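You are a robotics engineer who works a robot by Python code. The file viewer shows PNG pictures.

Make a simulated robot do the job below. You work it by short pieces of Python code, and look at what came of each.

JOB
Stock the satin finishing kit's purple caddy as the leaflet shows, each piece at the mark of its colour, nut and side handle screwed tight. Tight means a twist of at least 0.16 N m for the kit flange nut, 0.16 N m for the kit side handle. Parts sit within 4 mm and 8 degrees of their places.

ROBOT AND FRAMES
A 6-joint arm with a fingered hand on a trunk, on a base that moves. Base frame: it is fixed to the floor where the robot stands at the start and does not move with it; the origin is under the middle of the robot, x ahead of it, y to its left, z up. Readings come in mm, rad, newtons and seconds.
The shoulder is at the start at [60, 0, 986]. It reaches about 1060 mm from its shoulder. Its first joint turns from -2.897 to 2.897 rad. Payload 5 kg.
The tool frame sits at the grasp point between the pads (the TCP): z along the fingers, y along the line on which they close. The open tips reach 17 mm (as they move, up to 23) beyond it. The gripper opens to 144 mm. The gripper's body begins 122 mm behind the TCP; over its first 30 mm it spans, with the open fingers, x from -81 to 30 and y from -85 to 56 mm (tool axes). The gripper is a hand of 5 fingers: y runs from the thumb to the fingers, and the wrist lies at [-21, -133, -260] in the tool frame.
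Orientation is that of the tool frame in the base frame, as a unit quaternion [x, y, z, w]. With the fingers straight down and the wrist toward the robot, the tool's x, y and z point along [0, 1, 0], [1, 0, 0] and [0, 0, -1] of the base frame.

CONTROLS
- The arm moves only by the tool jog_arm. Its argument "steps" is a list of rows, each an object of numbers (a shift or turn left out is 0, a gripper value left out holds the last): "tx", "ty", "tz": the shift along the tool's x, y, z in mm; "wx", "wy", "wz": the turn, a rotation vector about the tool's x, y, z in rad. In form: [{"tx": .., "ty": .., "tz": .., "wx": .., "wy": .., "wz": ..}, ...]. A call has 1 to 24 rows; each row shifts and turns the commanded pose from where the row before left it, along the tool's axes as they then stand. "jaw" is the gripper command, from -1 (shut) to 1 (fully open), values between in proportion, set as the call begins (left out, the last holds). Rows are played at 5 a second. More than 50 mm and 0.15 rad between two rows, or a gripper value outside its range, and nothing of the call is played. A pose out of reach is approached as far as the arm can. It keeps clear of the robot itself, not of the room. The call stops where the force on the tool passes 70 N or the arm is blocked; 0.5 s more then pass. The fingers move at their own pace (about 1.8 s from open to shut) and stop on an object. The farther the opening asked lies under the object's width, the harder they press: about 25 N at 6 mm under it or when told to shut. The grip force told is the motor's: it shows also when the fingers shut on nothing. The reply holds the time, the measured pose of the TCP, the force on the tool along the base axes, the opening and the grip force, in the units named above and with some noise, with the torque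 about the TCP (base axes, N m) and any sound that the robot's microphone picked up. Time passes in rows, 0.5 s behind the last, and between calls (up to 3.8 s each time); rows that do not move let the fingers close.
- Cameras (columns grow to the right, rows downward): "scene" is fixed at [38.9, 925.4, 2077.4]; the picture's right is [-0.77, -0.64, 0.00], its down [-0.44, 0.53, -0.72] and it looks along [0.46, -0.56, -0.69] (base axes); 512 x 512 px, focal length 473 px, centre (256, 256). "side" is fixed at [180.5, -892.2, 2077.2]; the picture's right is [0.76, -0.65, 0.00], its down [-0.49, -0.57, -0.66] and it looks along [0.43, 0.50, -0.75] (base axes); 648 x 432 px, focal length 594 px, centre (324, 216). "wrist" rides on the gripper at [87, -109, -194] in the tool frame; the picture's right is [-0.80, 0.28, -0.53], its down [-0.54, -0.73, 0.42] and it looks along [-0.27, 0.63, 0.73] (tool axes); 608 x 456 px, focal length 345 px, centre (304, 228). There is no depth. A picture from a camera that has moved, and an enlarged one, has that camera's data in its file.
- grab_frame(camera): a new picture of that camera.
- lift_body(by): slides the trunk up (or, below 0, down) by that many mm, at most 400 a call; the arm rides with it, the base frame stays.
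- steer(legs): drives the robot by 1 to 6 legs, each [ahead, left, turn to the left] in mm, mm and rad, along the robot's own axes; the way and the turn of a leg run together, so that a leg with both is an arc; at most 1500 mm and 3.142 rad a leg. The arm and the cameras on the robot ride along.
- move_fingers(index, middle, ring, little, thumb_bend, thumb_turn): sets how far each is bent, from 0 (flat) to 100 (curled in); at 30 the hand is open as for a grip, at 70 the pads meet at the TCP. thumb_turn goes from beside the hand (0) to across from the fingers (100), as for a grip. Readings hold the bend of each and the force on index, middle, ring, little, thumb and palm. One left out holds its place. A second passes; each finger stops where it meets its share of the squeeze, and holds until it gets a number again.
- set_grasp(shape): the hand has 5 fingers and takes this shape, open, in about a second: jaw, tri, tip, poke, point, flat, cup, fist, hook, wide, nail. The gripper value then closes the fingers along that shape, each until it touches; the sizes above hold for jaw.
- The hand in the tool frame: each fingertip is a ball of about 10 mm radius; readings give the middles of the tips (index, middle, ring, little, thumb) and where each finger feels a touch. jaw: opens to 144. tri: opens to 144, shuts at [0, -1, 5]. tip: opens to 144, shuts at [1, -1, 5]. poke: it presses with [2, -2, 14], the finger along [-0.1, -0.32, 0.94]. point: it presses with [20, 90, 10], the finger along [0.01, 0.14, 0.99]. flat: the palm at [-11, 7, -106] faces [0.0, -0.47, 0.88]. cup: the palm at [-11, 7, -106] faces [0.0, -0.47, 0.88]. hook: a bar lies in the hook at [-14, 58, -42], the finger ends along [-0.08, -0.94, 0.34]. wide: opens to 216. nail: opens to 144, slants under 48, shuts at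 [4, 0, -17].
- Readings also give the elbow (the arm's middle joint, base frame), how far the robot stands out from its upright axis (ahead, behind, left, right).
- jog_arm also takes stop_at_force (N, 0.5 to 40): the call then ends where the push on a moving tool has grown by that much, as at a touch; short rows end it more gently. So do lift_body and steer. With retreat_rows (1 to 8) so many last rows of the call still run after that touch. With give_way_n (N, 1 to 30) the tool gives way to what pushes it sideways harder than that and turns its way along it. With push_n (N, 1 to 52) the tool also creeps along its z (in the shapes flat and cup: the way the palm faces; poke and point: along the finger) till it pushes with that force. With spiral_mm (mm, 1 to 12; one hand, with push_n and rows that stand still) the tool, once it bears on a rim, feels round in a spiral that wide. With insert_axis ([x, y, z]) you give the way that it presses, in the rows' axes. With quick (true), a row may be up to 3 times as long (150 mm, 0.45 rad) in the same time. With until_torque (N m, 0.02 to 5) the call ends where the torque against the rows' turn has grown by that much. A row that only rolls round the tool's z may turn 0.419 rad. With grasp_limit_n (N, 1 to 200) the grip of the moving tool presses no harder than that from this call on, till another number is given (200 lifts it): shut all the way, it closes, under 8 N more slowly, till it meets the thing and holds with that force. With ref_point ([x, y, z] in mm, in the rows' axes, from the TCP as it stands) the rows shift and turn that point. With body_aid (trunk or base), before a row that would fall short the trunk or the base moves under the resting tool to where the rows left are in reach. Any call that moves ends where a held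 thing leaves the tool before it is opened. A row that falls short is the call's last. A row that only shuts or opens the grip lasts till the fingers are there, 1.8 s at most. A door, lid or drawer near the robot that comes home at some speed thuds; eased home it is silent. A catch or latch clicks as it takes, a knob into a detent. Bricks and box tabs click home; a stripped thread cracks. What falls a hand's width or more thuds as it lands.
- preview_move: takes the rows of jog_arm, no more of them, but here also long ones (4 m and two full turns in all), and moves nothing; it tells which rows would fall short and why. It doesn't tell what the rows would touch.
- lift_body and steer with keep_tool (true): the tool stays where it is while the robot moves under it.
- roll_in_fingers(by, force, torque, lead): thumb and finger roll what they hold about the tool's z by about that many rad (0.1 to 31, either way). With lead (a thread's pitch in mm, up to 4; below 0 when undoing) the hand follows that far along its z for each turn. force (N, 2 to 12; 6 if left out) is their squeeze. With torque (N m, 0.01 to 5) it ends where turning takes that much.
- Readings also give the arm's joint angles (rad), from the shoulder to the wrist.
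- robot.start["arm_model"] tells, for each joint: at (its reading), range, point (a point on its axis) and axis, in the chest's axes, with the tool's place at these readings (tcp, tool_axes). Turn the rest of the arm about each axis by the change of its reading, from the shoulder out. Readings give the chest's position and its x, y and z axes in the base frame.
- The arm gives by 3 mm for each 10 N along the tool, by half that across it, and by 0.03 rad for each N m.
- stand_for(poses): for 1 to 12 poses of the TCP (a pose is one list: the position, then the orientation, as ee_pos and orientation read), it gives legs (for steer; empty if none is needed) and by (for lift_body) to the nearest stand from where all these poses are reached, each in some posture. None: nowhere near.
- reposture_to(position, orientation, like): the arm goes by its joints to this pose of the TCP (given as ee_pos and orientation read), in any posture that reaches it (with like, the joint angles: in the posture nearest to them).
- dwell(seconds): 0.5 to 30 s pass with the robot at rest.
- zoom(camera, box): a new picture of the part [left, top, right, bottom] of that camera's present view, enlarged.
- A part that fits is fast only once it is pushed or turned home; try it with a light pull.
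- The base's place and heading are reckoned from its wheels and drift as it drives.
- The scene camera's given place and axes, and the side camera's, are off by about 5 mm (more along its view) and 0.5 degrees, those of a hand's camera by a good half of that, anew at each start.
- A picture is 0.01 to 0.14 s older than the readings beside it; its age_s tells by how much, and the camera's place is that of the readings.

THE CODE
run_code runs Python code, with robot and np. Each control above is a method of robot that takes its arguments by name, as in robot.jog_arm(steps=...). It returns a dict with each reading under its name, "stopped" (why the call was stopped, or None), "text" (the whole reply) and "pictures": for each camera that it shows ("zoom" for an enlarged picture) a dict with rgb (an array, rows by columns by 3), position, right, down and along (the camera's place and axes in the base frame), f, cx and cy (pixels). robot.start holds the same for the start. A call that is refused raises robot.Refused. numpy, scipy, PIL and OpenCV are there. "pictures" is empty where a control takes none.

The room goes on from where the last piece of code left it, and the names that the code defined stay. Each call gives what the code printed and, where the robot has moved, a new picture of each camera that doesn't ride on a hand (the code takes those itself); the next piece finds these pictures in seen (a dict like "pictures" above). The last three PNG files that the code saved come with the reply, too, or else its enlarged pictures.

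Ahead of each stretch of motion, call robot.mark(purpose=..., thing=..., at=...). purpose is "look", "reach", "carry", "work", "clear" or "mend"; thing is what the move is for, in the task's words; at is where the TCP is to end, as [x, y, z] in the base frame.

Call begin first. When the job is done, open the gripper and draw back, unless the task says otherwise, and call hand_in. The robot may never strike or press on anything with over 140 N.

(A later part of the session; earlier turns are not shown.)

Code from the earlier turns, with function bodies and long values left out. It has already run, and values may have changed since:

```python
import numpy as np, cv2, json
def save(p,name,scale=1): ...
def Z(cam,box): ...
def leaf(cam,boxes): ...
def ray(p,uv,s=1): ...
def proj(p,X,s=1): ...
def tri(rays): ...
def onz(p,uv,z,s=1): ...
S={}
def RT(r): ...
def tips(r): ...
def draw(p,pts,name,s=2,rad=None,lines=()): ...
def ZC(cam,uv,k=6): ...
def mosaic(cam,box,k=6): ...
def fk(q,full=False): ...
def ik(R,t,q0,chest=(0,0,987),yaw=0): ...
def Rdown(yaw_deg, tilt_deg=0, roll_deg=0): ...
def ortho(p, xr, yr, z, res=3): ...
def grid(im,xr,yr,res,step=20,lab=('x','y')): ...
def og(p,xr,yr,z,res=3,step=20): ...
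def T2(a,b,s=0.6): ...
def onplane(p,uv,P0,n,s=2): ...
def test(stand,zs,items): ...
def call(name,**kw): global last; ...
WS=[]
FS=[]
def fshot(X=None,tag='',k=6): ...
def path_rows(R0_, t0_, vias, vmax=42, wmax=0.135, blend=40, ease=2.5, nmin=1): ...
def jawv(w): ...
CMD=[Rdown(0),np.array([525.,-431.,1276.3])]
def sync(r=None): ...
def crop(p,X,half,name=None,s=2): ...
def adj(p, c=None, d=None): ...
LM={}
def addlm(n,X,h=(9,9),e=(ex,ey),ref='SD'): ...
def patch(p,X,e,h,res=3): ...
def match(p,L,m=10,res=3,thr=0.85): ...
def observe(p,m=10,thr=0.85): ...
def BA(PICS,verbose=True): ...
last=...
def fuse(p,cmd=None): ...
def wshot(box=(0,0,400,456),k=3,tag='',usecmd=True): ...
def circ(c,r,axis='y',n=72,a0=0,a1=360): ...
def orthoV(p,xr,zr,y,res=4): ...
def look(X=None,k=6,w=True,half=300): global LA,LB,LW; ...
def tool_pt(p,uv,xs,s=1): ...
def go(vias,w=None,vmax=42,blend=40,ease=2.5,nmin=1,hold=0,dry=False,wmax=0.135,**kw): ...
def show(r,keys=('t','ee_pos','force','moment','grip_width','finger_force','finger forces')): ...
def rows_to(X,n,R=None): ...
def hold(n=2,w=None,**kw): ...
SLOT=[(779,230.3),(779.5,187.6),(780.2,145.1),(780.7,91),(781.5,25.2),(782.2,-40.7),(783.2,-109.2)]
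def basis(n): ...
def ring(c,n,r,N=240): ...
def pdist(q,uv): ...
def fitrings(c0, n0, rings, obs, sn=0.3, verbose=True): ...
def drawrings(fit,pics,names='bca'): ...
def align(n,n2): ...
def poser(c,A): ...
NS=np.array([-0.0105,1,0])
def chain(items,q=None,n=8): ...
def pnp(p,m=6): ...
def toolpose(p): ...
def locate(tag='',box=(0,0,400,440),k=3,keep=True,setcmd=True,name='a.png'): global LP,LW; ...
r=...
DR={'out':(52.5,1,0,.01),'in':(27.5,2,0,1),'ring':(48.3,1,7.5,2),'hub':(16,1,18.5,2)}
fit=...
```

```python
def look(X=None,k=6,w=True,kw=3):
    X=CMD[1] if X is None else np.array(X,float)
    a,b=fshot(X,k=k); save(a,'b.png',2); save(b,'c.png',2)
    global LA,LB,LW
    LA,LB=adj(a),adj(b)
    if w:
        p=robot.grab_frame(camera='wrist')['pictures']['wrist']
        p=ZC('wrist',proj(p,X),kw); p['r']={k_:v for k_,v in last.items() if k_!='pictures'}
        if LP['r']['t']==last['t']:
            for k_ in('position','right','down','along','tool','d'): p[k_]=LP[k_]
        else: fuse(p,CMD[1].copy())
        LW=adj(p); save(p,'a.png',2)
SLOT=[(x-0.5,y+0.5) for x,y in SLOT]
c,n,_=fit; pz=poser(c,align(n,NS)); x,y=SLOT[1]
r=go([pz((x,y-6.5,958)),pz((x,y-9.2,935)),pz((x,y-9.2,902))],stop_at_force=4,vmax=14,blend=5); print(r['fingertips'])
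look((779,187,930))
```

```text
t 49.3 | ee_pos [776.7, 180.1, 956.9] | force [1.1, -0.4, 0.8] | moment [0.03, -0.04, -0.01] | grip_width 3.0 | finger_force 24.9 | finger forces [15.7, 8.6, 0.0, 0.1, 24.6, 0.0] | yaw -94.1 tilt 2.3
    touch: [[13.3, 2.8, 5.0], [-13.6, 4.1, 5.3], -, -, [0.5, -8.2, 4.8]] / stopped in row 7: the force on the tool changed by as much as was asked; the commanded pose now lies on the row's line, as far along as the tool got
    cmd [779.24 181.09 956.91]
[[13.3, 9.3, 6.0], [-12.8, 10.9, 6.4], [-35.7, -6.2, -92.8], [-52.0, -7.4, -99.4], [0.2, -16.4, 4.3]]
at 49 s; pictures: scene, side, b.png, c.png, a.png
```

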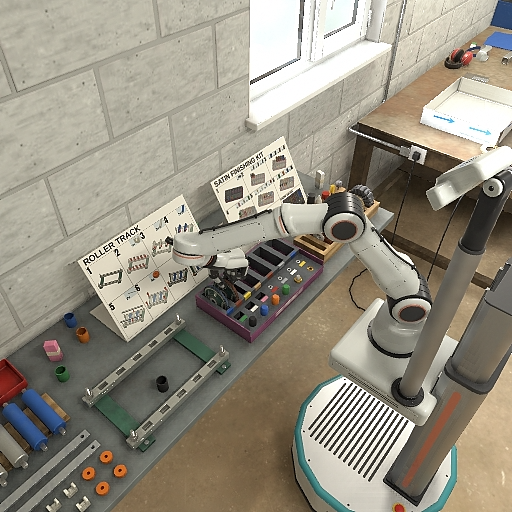

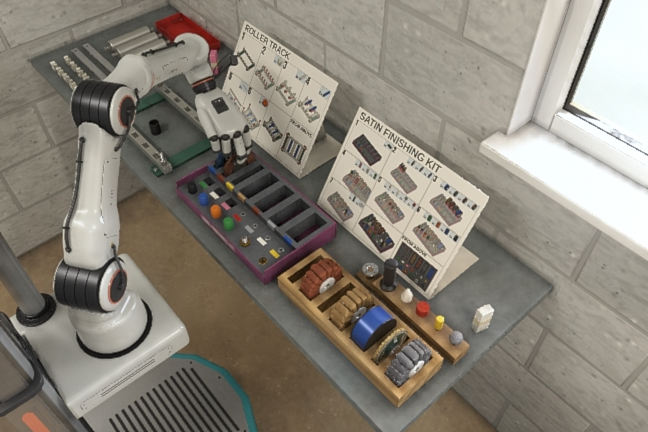

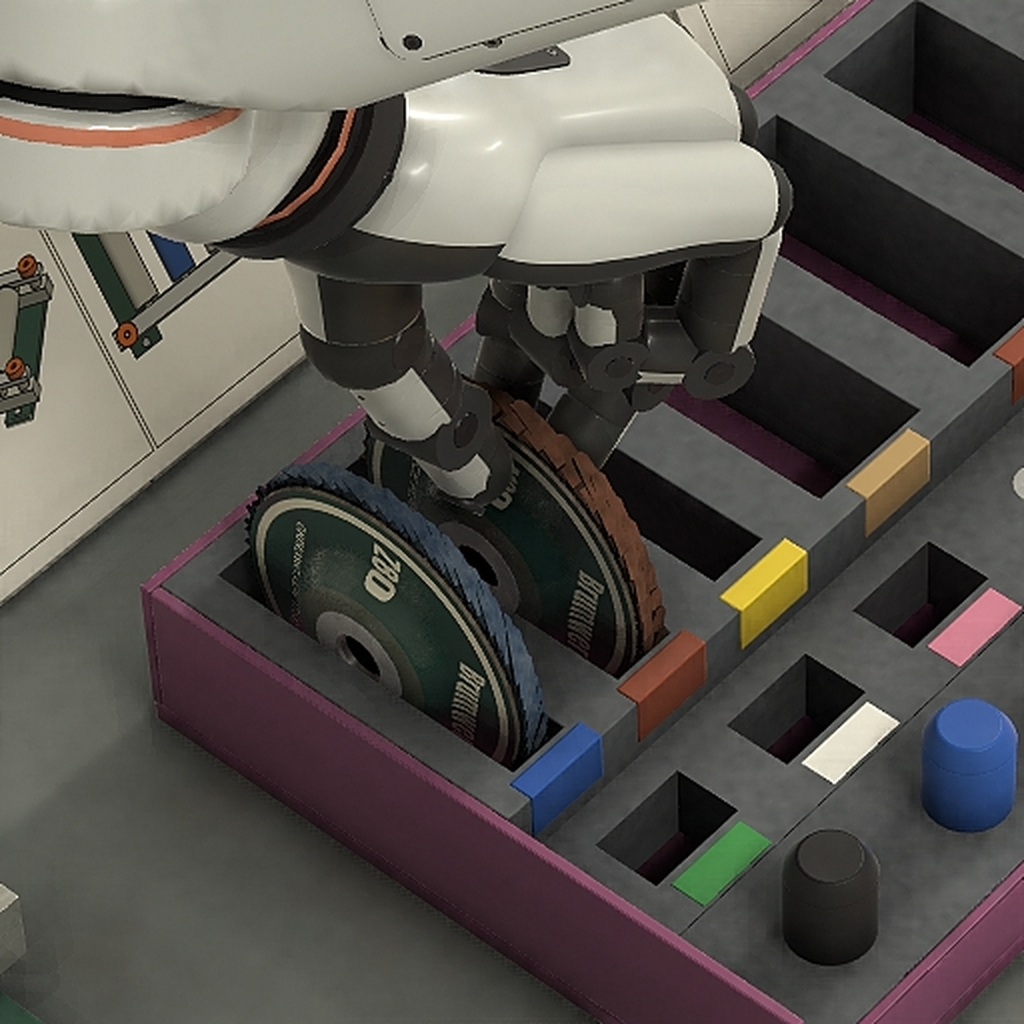

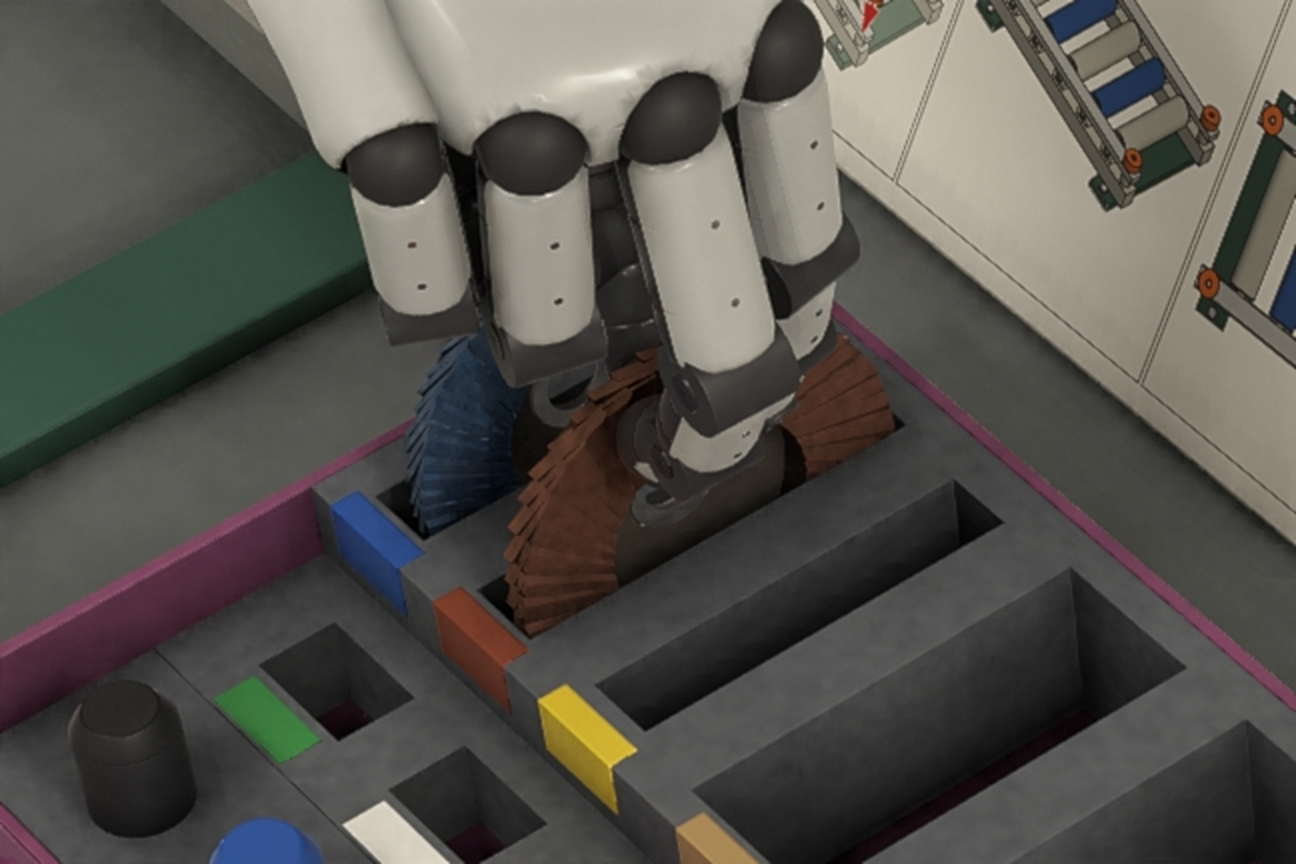

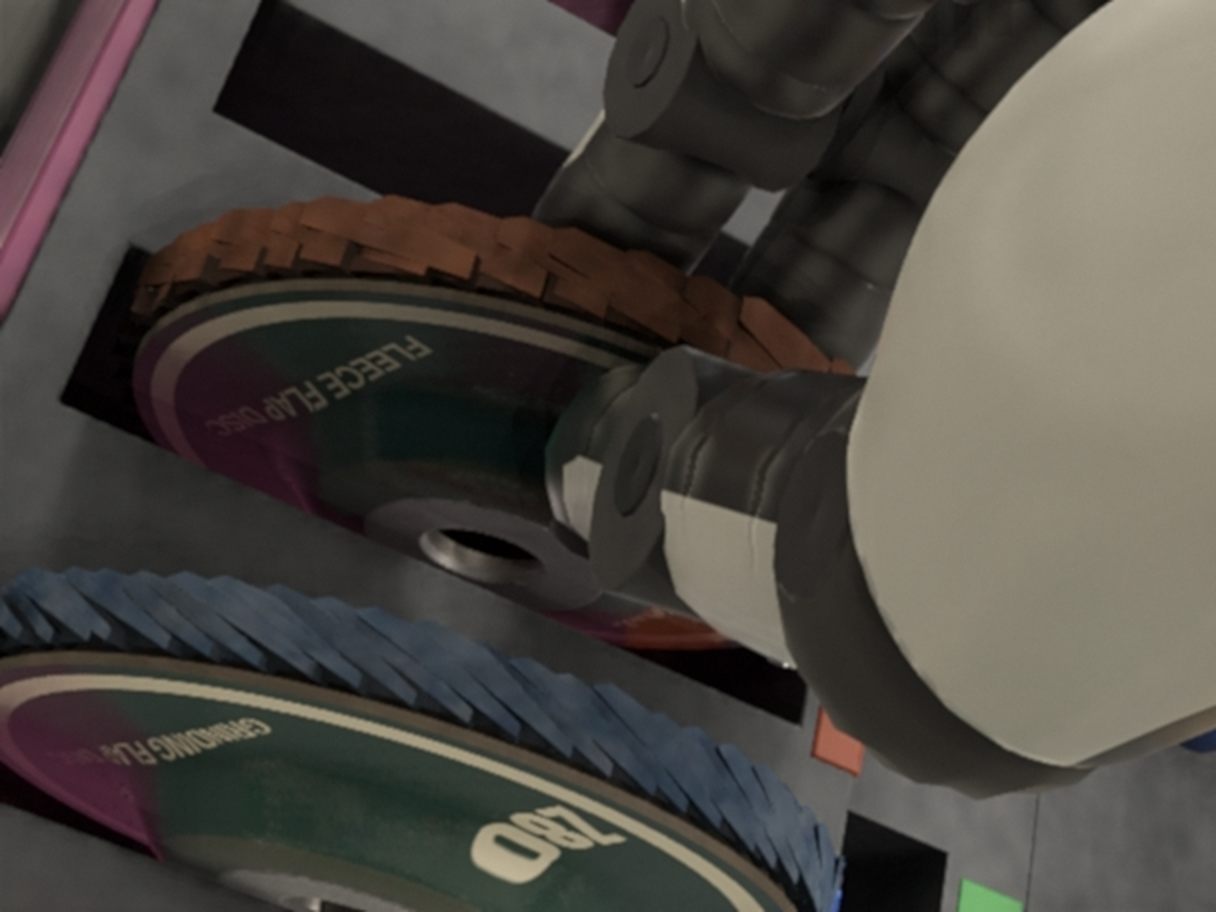

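```python
for i,f in enumerate(FS): print(i,f[0]['r']['t'],f[0]['r']['ee_pos'])
a,b=[f for f in FS if abs(f[0]['r']['t']-26.8)<0.1][0]; R,t=Rdown(90.6),np.array([779.5,229,1021.5]); print(a['r']['fingertips'])
for nm,ua,ub in[('iDIP',(480,402),(489,177)),('iPIP',(447,338),(428,35)),('tIP',(588,231),(660,232))]:
    X,e=tri([ray(adj(a),ua,2),ray(adj(b),ub,2)]); print(nm,R.T@(X-t),e[0])
for nm,ua,xs in[('mPIP',(317,338),-3),('mDIP',(383,392),-3)]: print(nm,R.T@(onplane(adj(a),ua,t+R[:,0]*xs,R[:,0],2)-t))
pics=[adj(S['SD']),adj(S['SC']),adj(WS[0]),adj(WS[1]),adj(WS[2])]
save(np.hstack([np.vstack([og(p,(690,722),(-545,-450),z,6,5) for p in pics]) for z in(953,955.5)]),'a.png')
```

```text
0 3.2 [525.3, -431.3, 1276.1]
1 6.4 [625.3, -369.7, 1136.3]
2 8.8 [706.1, -313.4, 1004.7]
3 13.9 [706.4, -318.9, 967.1]
4 15.3 [704.5, -316.3, 964.5]
5 18.2 [703.7, -312.2, 960.7]
6 19.7 [703.1, -312.1, 1013.1]
7 26.8 [779.9, 227.7, 1020.8]
8 30.1 [778.7, 224.6, 960.9]
9 35.5 [703.6, -205.4, 990.0]
10 46.0 [778.5, 183.4, 1017.6]
11 49.3 [776.7, 180.1, 956.9]
[[12.3, 13.3, 4.2], [-13.7, 12.1, 4.2], [-36.1, -6.3, -93.1], [-53.6, -8.7, -101.6], [0.8, -11.2, 3.2]]
iDIP [23.92 26.77 -8.99] 0.20367215646699444
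iPIP [ 26.26  38.63 -43.42] 0.3681954438014855
tIP [ 12.42 -26.83 -20.92] 0.01857518895741904
mPIP [ -3.    54.51 -36.08]
mDIP [-3.   34.37 -0.2 ]
at 49 s; pictures: a.png
```

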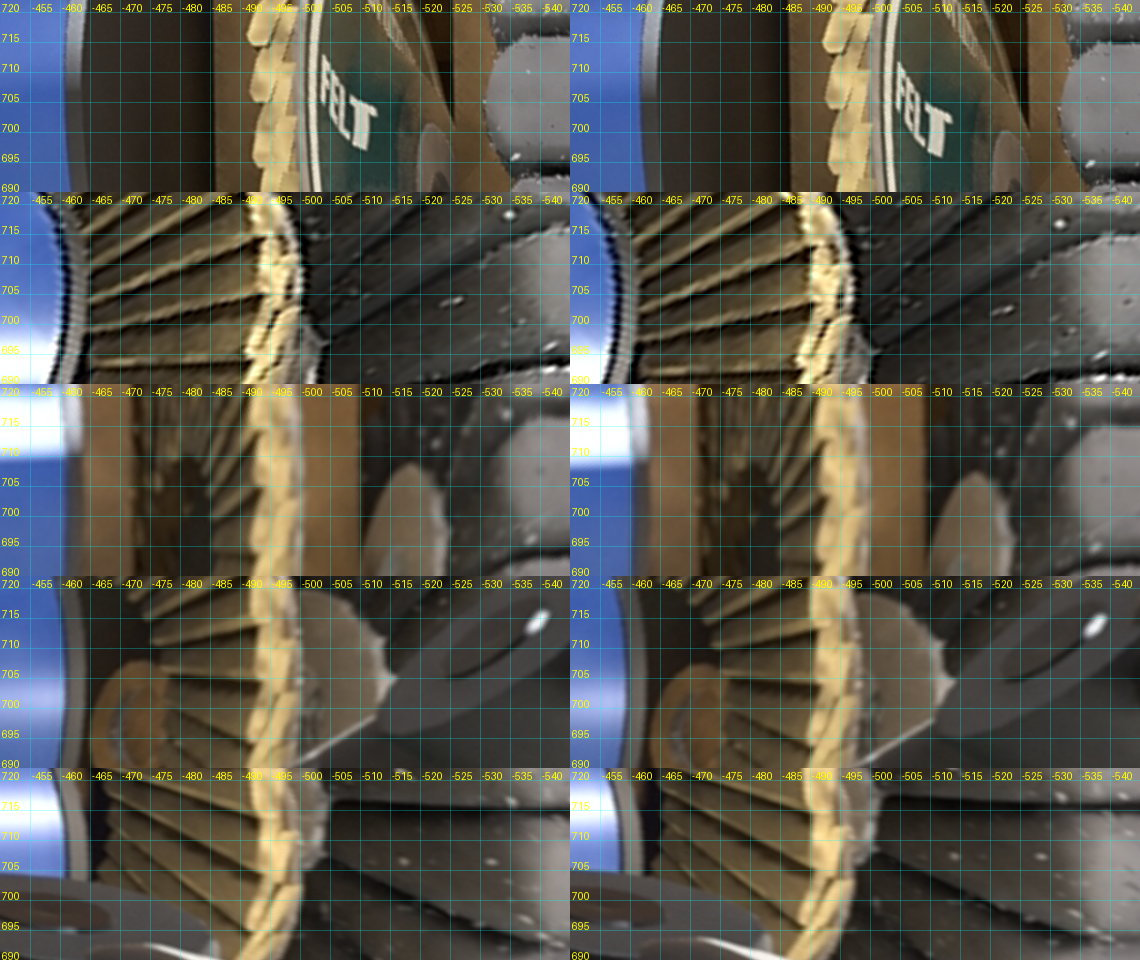

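```python
robot.mark(purpose='clear',thing='brown flap disc',at=[779,181,1000])
r=hold(1,w=22); print(r['fingertips'])
r=go([((779,181,1003),None)],ease=1.5,vmax=25)
robot.mark(purpose='reach',thing='yellow felt disc',at=[706,-494,955])
r=call('set_grasp',shape='tip'); print(r['fingertips'])
r=go([((770,120,1022),-89.4),((712,-440,1022),-89.4),((706,-494.5,985),-89.4)],w=13,blend=30,vmax=46); print(r['fingertips'])
p=locate('A6'); look((706,-494,960),w=False)
```

```text
t 50.8 | ee_pos [776.6, 180.0, 956.9] | force [0.4, 0.7, 0.0] | moment [-0.03, 0.03, -0.01] | grip_width 20.8 | finger_force 0.0 | finger forces [0.0, 0.1, 0.0, 0.0, 0.1, 0.0] | yaw -94.1 tilt 2.3
    mean force: [0.02, 0.05, 0.16]
[[12.1, 20.9, 6.2], [-11.5, 20.9, 6.0], [-34.4, -12.3, -80.8], [-51.1, -11.1, -89.1], [0.2, -22.8, 5.8]]
t 51.7 | ee_pos [777.3, 180.8, 1001.8] | force [-0.1, -0.3, -0.3] | moment [0.04, 0.03, -0.01] | grip_width 20.8 | finger_force 0.0 | finger forces [0.1, 0.0, 0.0, 0.0, 0.0, 0.0] | yaw -94.1 tilt 2.3
    meas-cmd [-1.7 -0.2 -1.2] [ 0.09  0.11 -0.42]
t 52.6 | ee_pos [775.7, 181.1, 1002.5] | force [0.2, 0.1, -0.3] | moment [0.04, 0.01, -0.01] | grip_width 139.0 | finger_force 0.0 | finger forces [0.0, 0.0, 0.0, 0.0, 0.1, 0.0] | yaw -94.1 tilt 2.3
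[[1.1, 79.5, 4.3], [-13.2, -5.1, -64.6], [-34.4, -10.1, -78.9], [-52.3, -12.3, -87.8], [0.2, -82.8, 3.4]]
t 57.1 | ee_pos [699.3, -494.6, 981.4] | force [-1.0, -0.3, -0.6] | moment [-0.03, 0.0, 0.03] | grip_width 10.5 | finger_force 0.0 | finger forces [0.1, 0.0, 0.0, 0.1, 0.0, 0.0] | yaw -89.9 tilt 0.1
    meas-cmd [-6.7 -0.1 -3.6] [ 0.11  0.   -0.49]
[[0.5, 16.1, 6.7], [-12.1, -5.1, -66.9], [-34.4, -10.1, -78.9], [-52.3, -12.3, -87.8], [-0.1, -17.4, 5.1]]
marks 6 med 0.12 bad [] d [ 0.27 -0.54 -0.71] [-0.01 -0.05  0.02]
true-cmd [-5.27 -0.54 -3.98] [ 0.19 -0.02 -0.43]
at 57 s; pictures: scene, side, a.png, b.png, c.png
```

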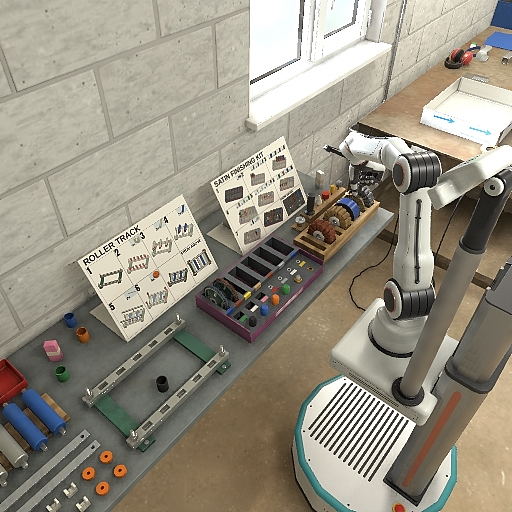

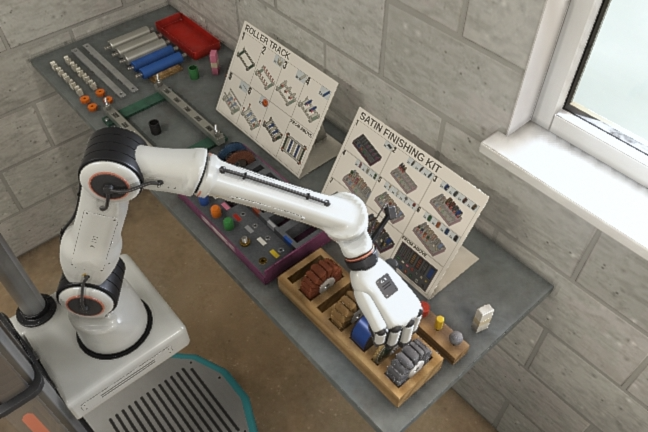

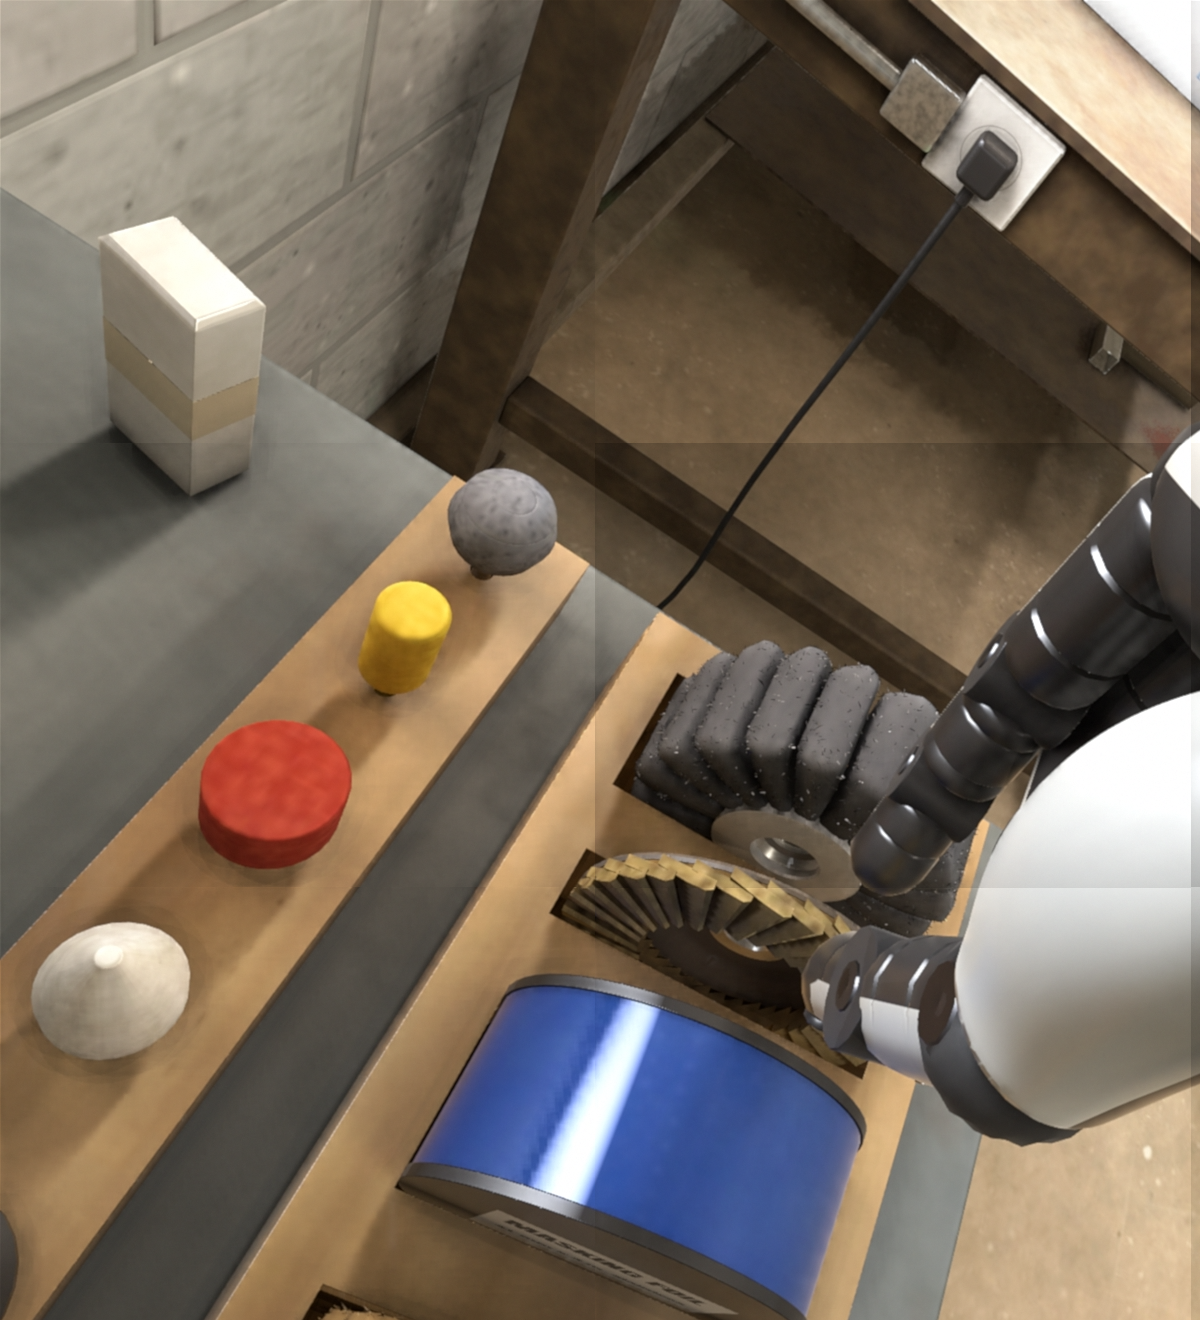

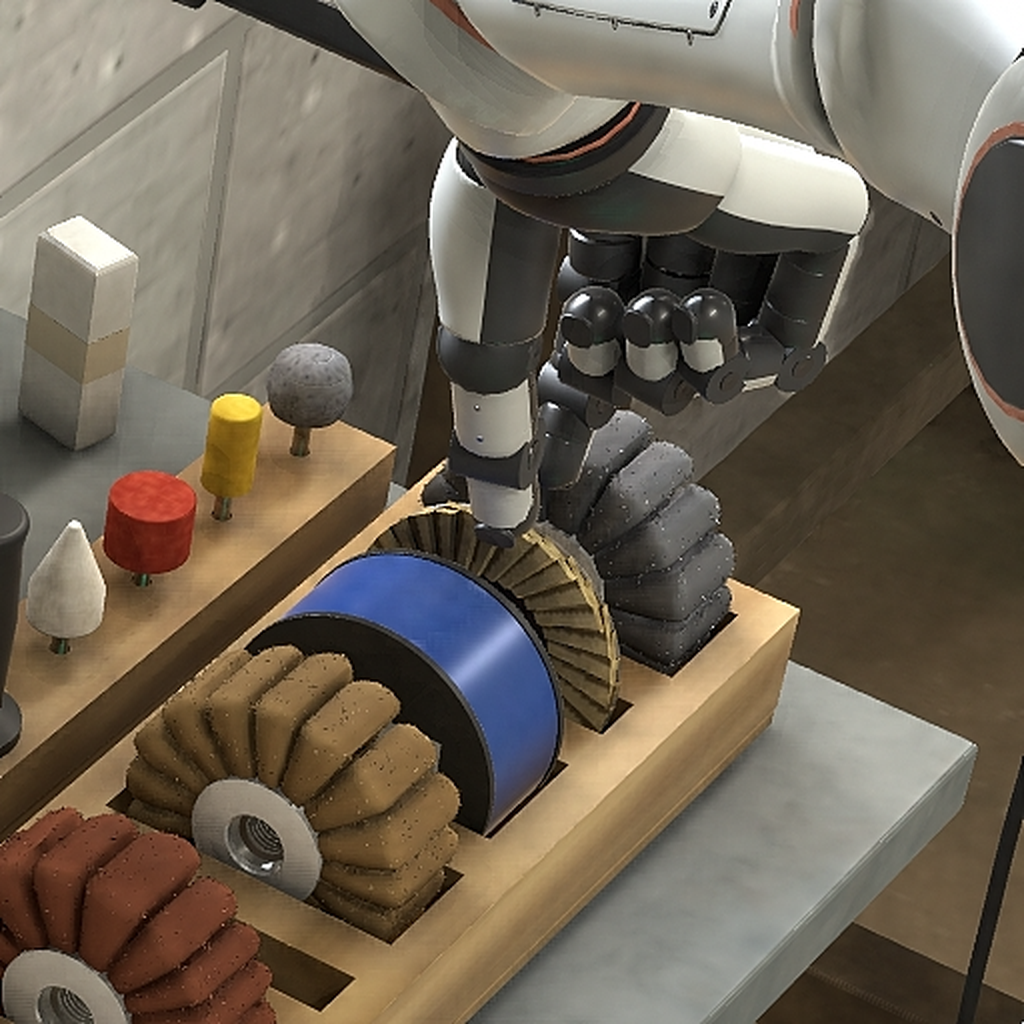

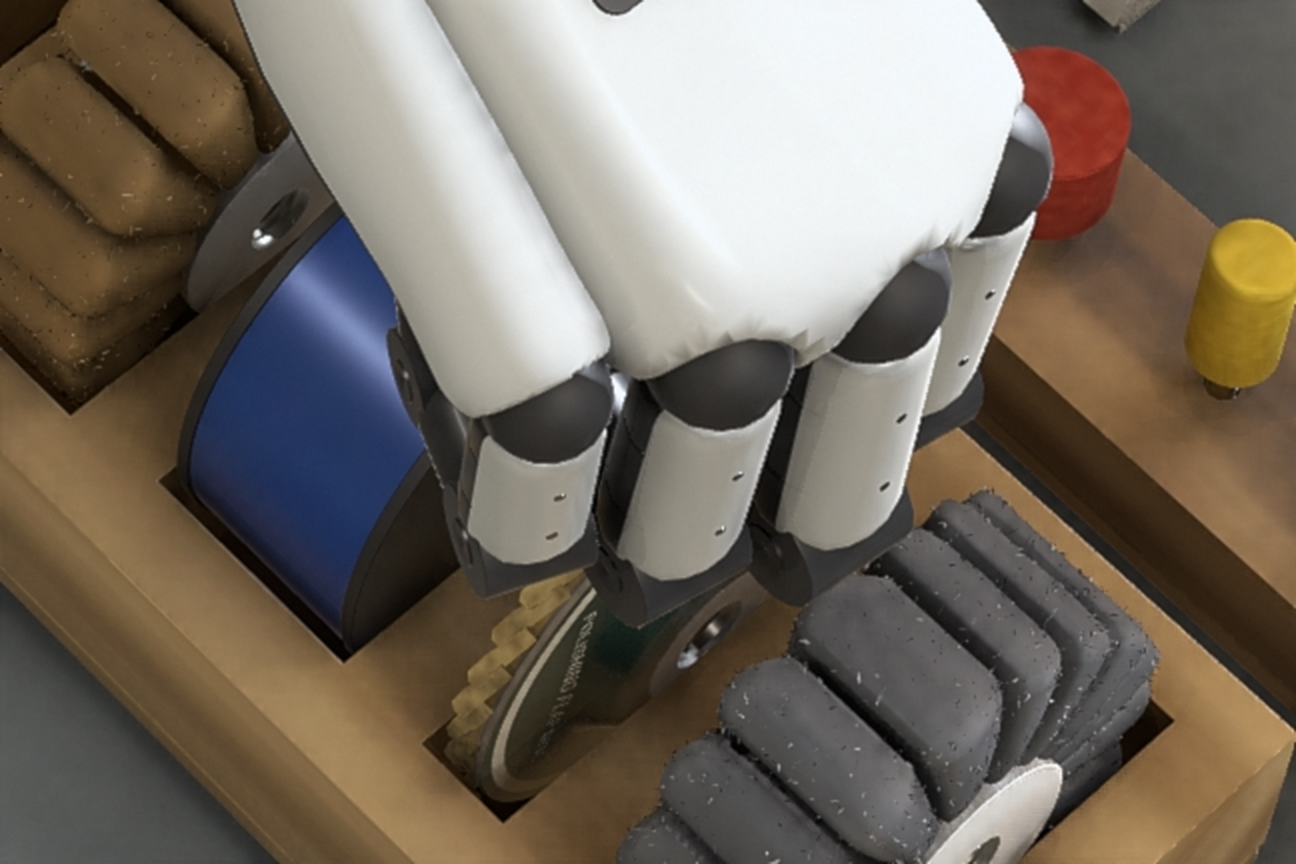

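```python
r=go([((705.5,-494.8,973),-89.4),((705.5,-494.8,955),-89.4)],w=9.5,stop_at_force=5,blend=3,vmax=4.5,ease=1.2); print(r['fingertips'])
```

```text
t 58.9 | ee_pos [706.6, -495.7, 955.8] | force [0.1, 0.2, 0.6] | moment [0.02, 0.01, -0.02] | grip_width 8.6 | finger_force 0.0 | finger forces [0.0, 0.1, 0.2, 0.0, 0.1, 0.1] | yaw -89.3 tilt 0.3
    meas-cmd [ 1.1 -0.9  0.8] [0.34 0.   0.09]
[[1.1, 15.6, 5.6], [-12.1, -5.1, -66.9], [-34.4, -10.1, -78.9], [-52.3, -12.3, -87.8], [0.2, -15.5, 5.1]]
at 59 s; pictures: scene, side
```

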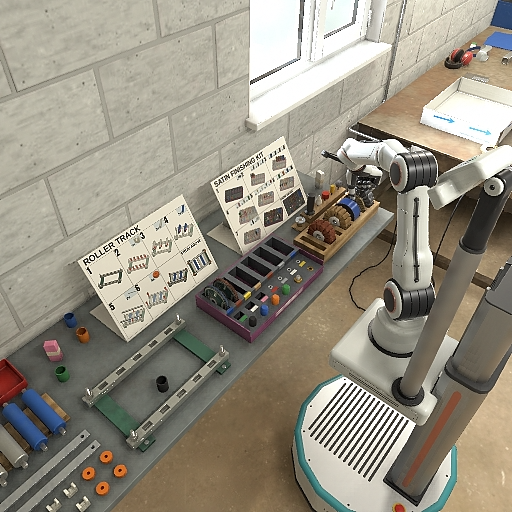

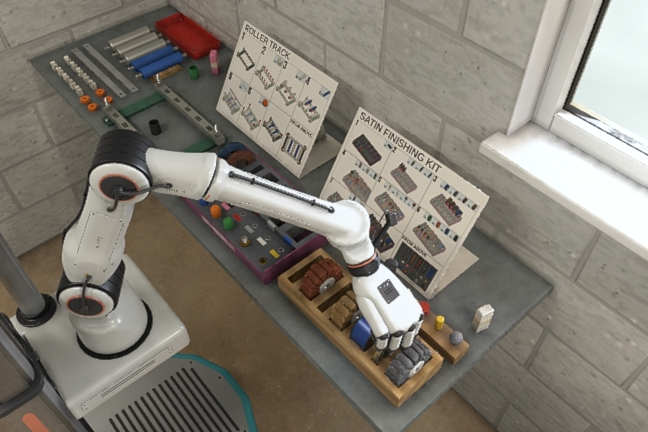

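```python
r=go([((705.5,-494.8,951.8),-89.4)],stop_at_force=3,vmax=2,ease=0)
r=hold(2,w=0); print(r['fingertips'])
```

```text
t 59.8 | ee_pos [707.5, -495.5, 952.3] | force [-0.3, -0.2, 0.9] | moment [-0.04, 0.0, -0.01] | grip_width 8.5 | finger_force 0.0 | finger forces [0.9, 0.0, 0.0, 0.0, 0.2, 0.0] | yaw -89.3 tilt 0.2
    touch: [[0.4, 34.8, -19.4], -, -, -, -]
    meas-cmd [ 2.  -0.7  0.5] [0.23 0.   0.09]
t 60.6 | ee_pos [707.2, -496.5, 952.4] | force [-0.5, 0.0, 0.7] | moment [-0.02, 0.01, -0.01] | grip_width 6.0 | finger_force 24.8 | finger forces [24.4, 0.0, 0.1, 0.0, 24.2, 0.1] | yaw -89.3 tilt 0.4
    mean force: [0.05, 0.39, 0.58] / touch: [[1.0, 5.2, 5.5], -, -, -, [-0.6, -3.5, 4.0]]
[[2.0, 12.2, 4.9], [-11.5, -4.2, -73.5], [-35.0, -9.7, -84.0], [-50.1, -10.3, -93.5], [-0.4, -11.8, 3.9]]
at 61 s; pictures: scene, side
```

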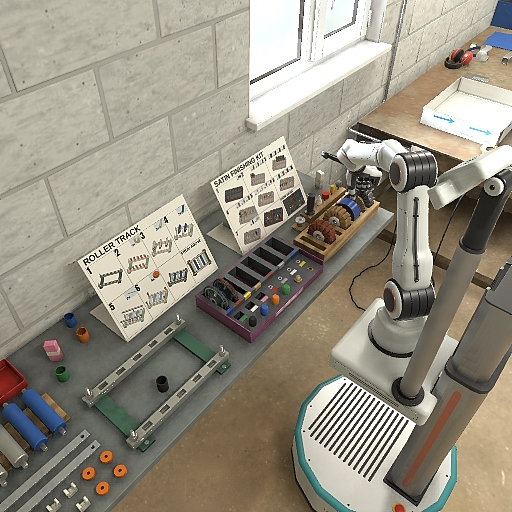

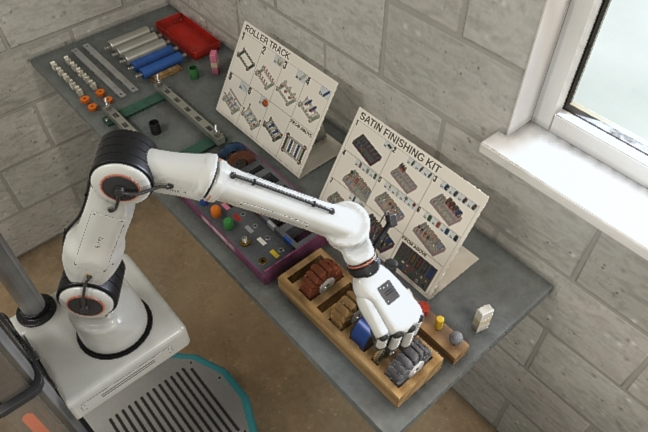

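```python
robot.mark(purpose='carry',thing='yellow felt disc',at=[779.7,141,950])
r=go([((705.5,-494.8,1066),-89.4)],vmax=28,ease=2)
if not r['stopped']:
    r=go([((706,-440,1078),-72),((745,-170,1085),0),((777,125,1066),78),((779.7,141,1012),90.6)],wmax=0.149,vmax=48,ease=1.6,blend=30); print(r['fingertips'])
    p=locate('A7'); look((779,145,960))
```

```text
t 62.4 | ee_pos [707.4, -496.7, 1067.4] | force [0.2, 0.1, -0.3] | moment [0.0, 0.0, -0.04] | grip_width 3.9 | finger_force 25.2 | finger forces [23.9, 0.1, 0.1, 0.0, 23.8, 0.0] | yaw -89.3 tilt 0.2
    touch: [[1.4, 5.5, 5.2], -, -, -, [-0.3, -4.8, 4.0]]
    meas-cmd [ 1.9 -1.9  1.4] [0.23 0.   0.09]
t 68.0 | ee_pos [779.6, 140.8, 1011.4] | force [0.1, 0.0, -0.4] | moment [0.0, 0.01, -0.04] | grip_width 4.3 | finger_force 24.5 | finger forces [24.3, 0.1, 0.0, 0.1, 24.3, 0.0] | yaw 90.6 tilt 0.2
    touch: [[0.9, 5.1, 5.3], -, -, -, [-0.3, -5.1, 4.3]]
    meas-cmd [-0.1 -0.2 -0.6] [-0.12  0.11 -0.03]
[[1.4, 11.0, 5.9], [-12.2, -3.2, -83.1], [-36.0, -6.9, -92.4], [-53.1, -7.1, -99.8], [0.7, -13.8, 4.3]]
marks 9 med 0.11 bad [] d [-0.11  0.5  -0.05] [-0.03  0.03 -0.01]
true-cmd [ 0.74  0.82 -0.75] [-0.12  0.12  0.03]
at 68 s; pictures: scene, side, b.png, c.png, a.png
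```

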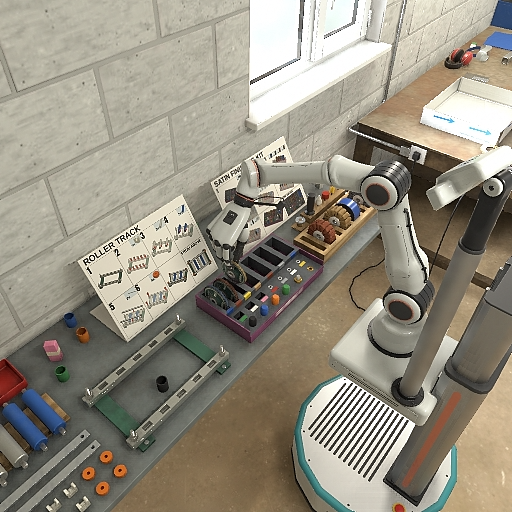

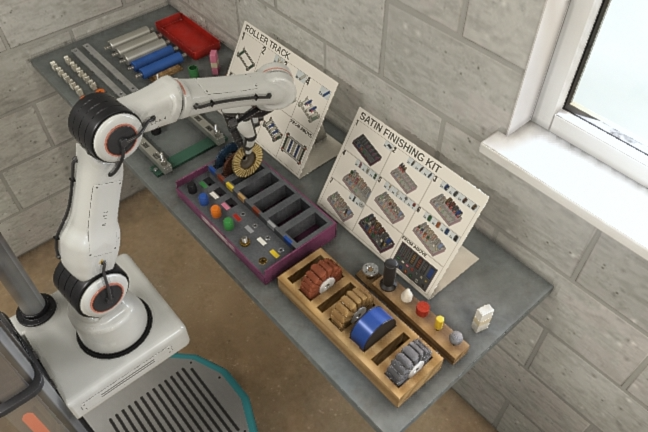

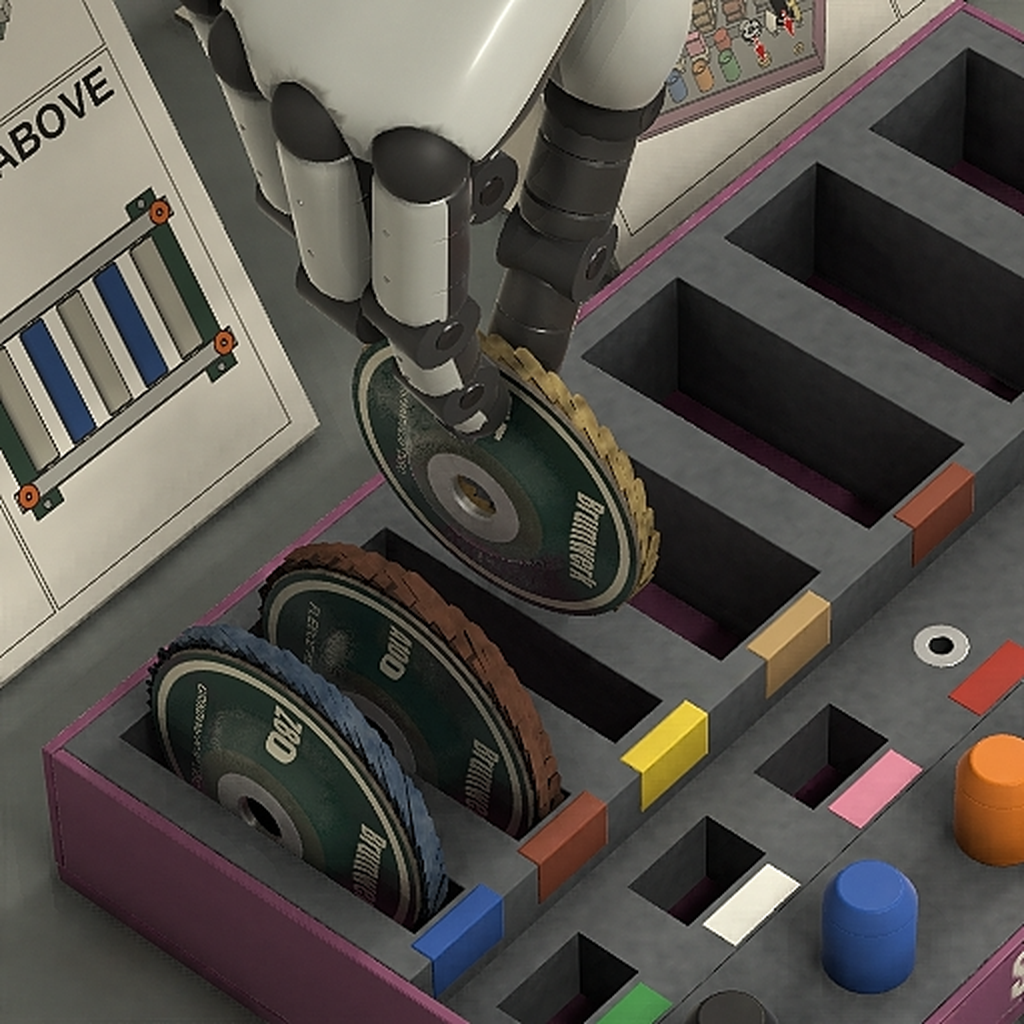

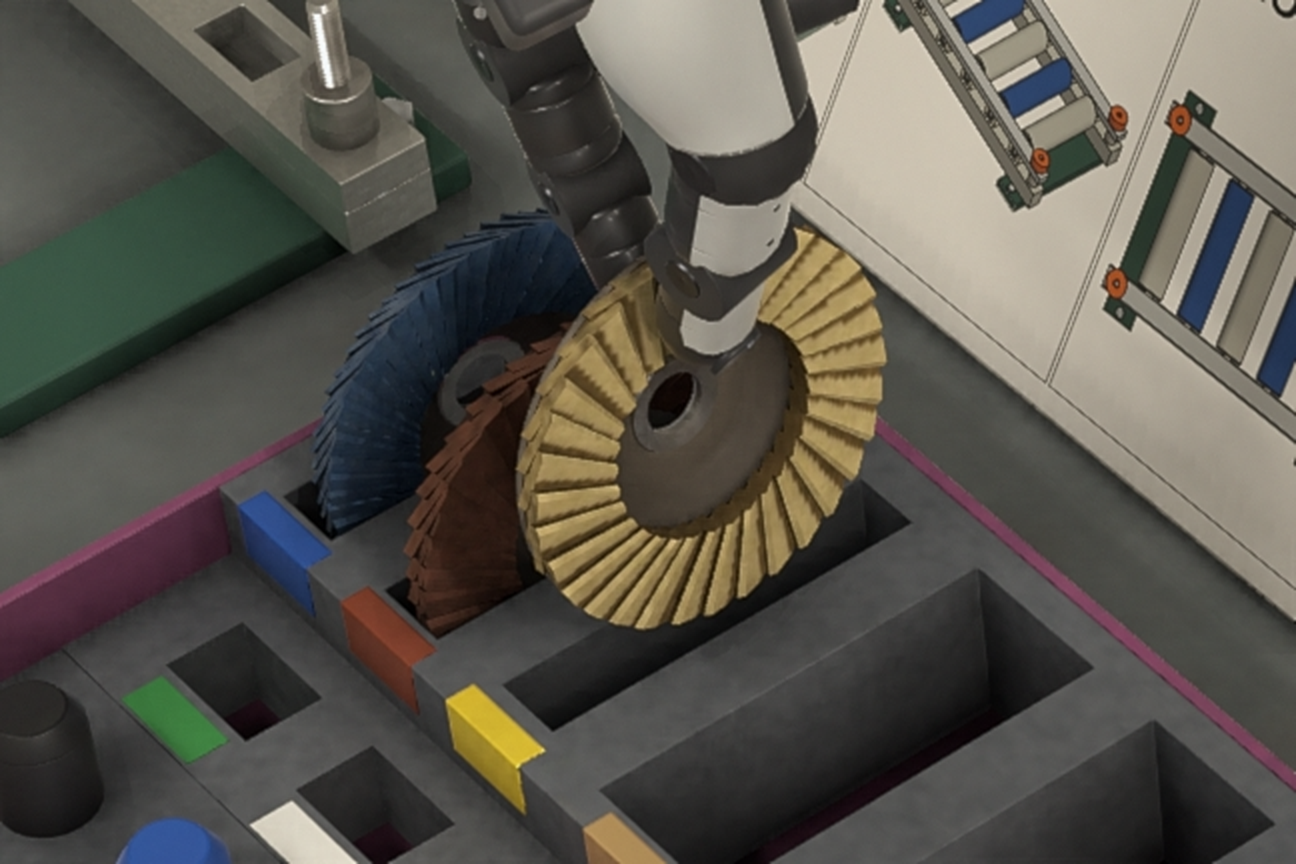

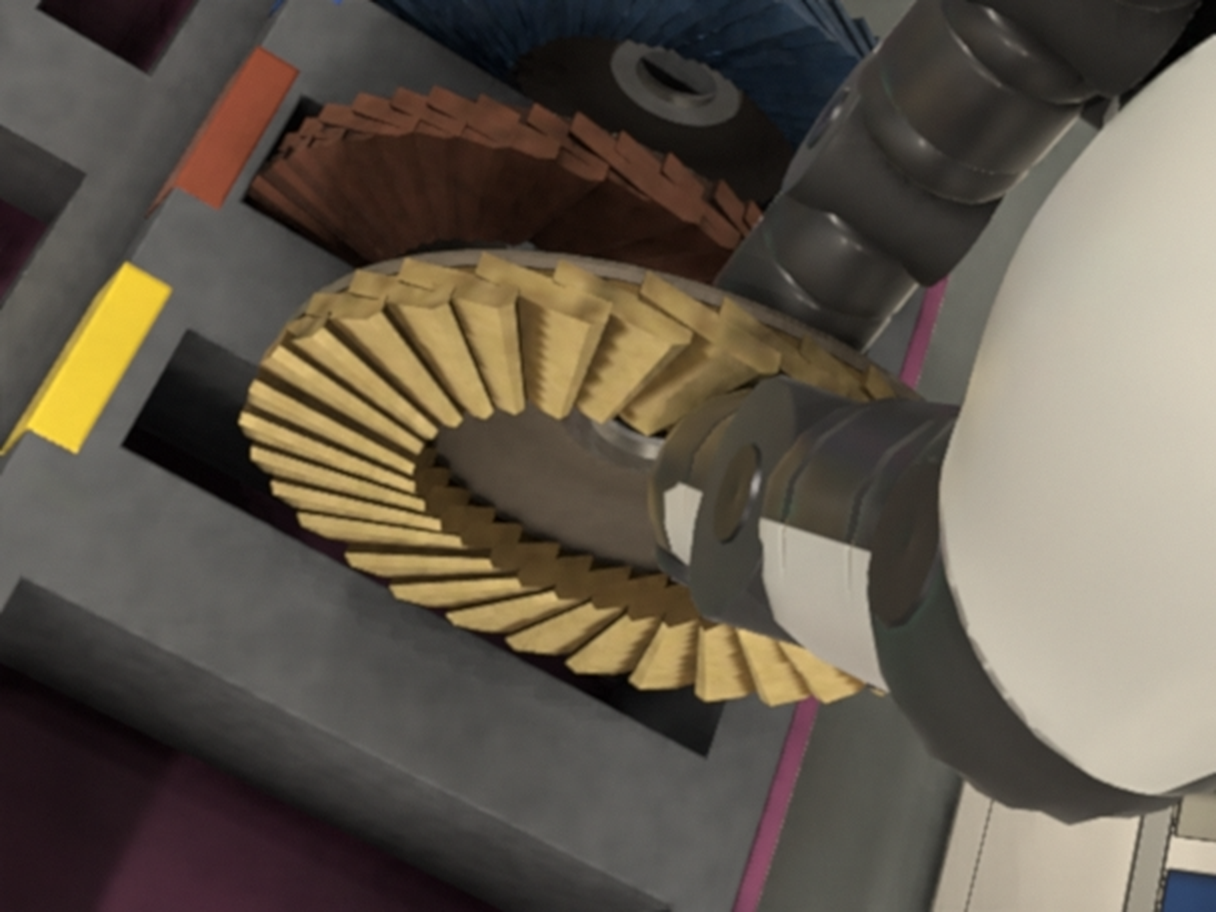

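```python
DR={'out':(49.5,1,0,.01),'in':(27,2,0,1),'ring':(46,2,7,2),'hub':(16,1,17,2)}
fit=fitrings((779,136,962),(0,1,0),DR,[
 (LB,2,'out',[(886,360),(876,425),(838,510),(775,573),(710,615),(645,628),(585,612),(540,545),(535,475),(875,293),(842,250),(565,385)]),
 (LB,2,'in',[(806,385),(790,452),(740,512),(675,537),(630,510),(618,460)]),
 (LA,2,'ring',[(635,560),(620,600),(575,610),(500,587),(420,520),(370,445),(357,390),(560,415),(610,490)]),
 (LA,2,'hub',[(427,478),(446,452),(485,466),(520,520),(500,542),(455,524)]),
 (LW,2,'out',[(238,422),(272,490),(346,560),(448,622),(566,665),(697,697),(825,702),(295,340),(385,310),(516,298),(690,340)]),
 (LW,2,'in',[(414,470),(437,432),(520,411),(440,530),(520,582),(620,612)])])
print(CMD[1]); c,n,_=fit; drawrings(fit,[LA,LB,LW])
```

```text
centre [781.84 135.06 963.89] normal [-0.067, 0.995, -0.075] {'out': [50.2, -0.0], 'in': [27.0, 0.2], 'ring': [48.0, 9.1], 'hub': [16.3, 18.2]} rms 0.3718619642273764
[ 780.44  141.82 1011.25]
at 68 s; pictures: b.png, c.png, a.png
```

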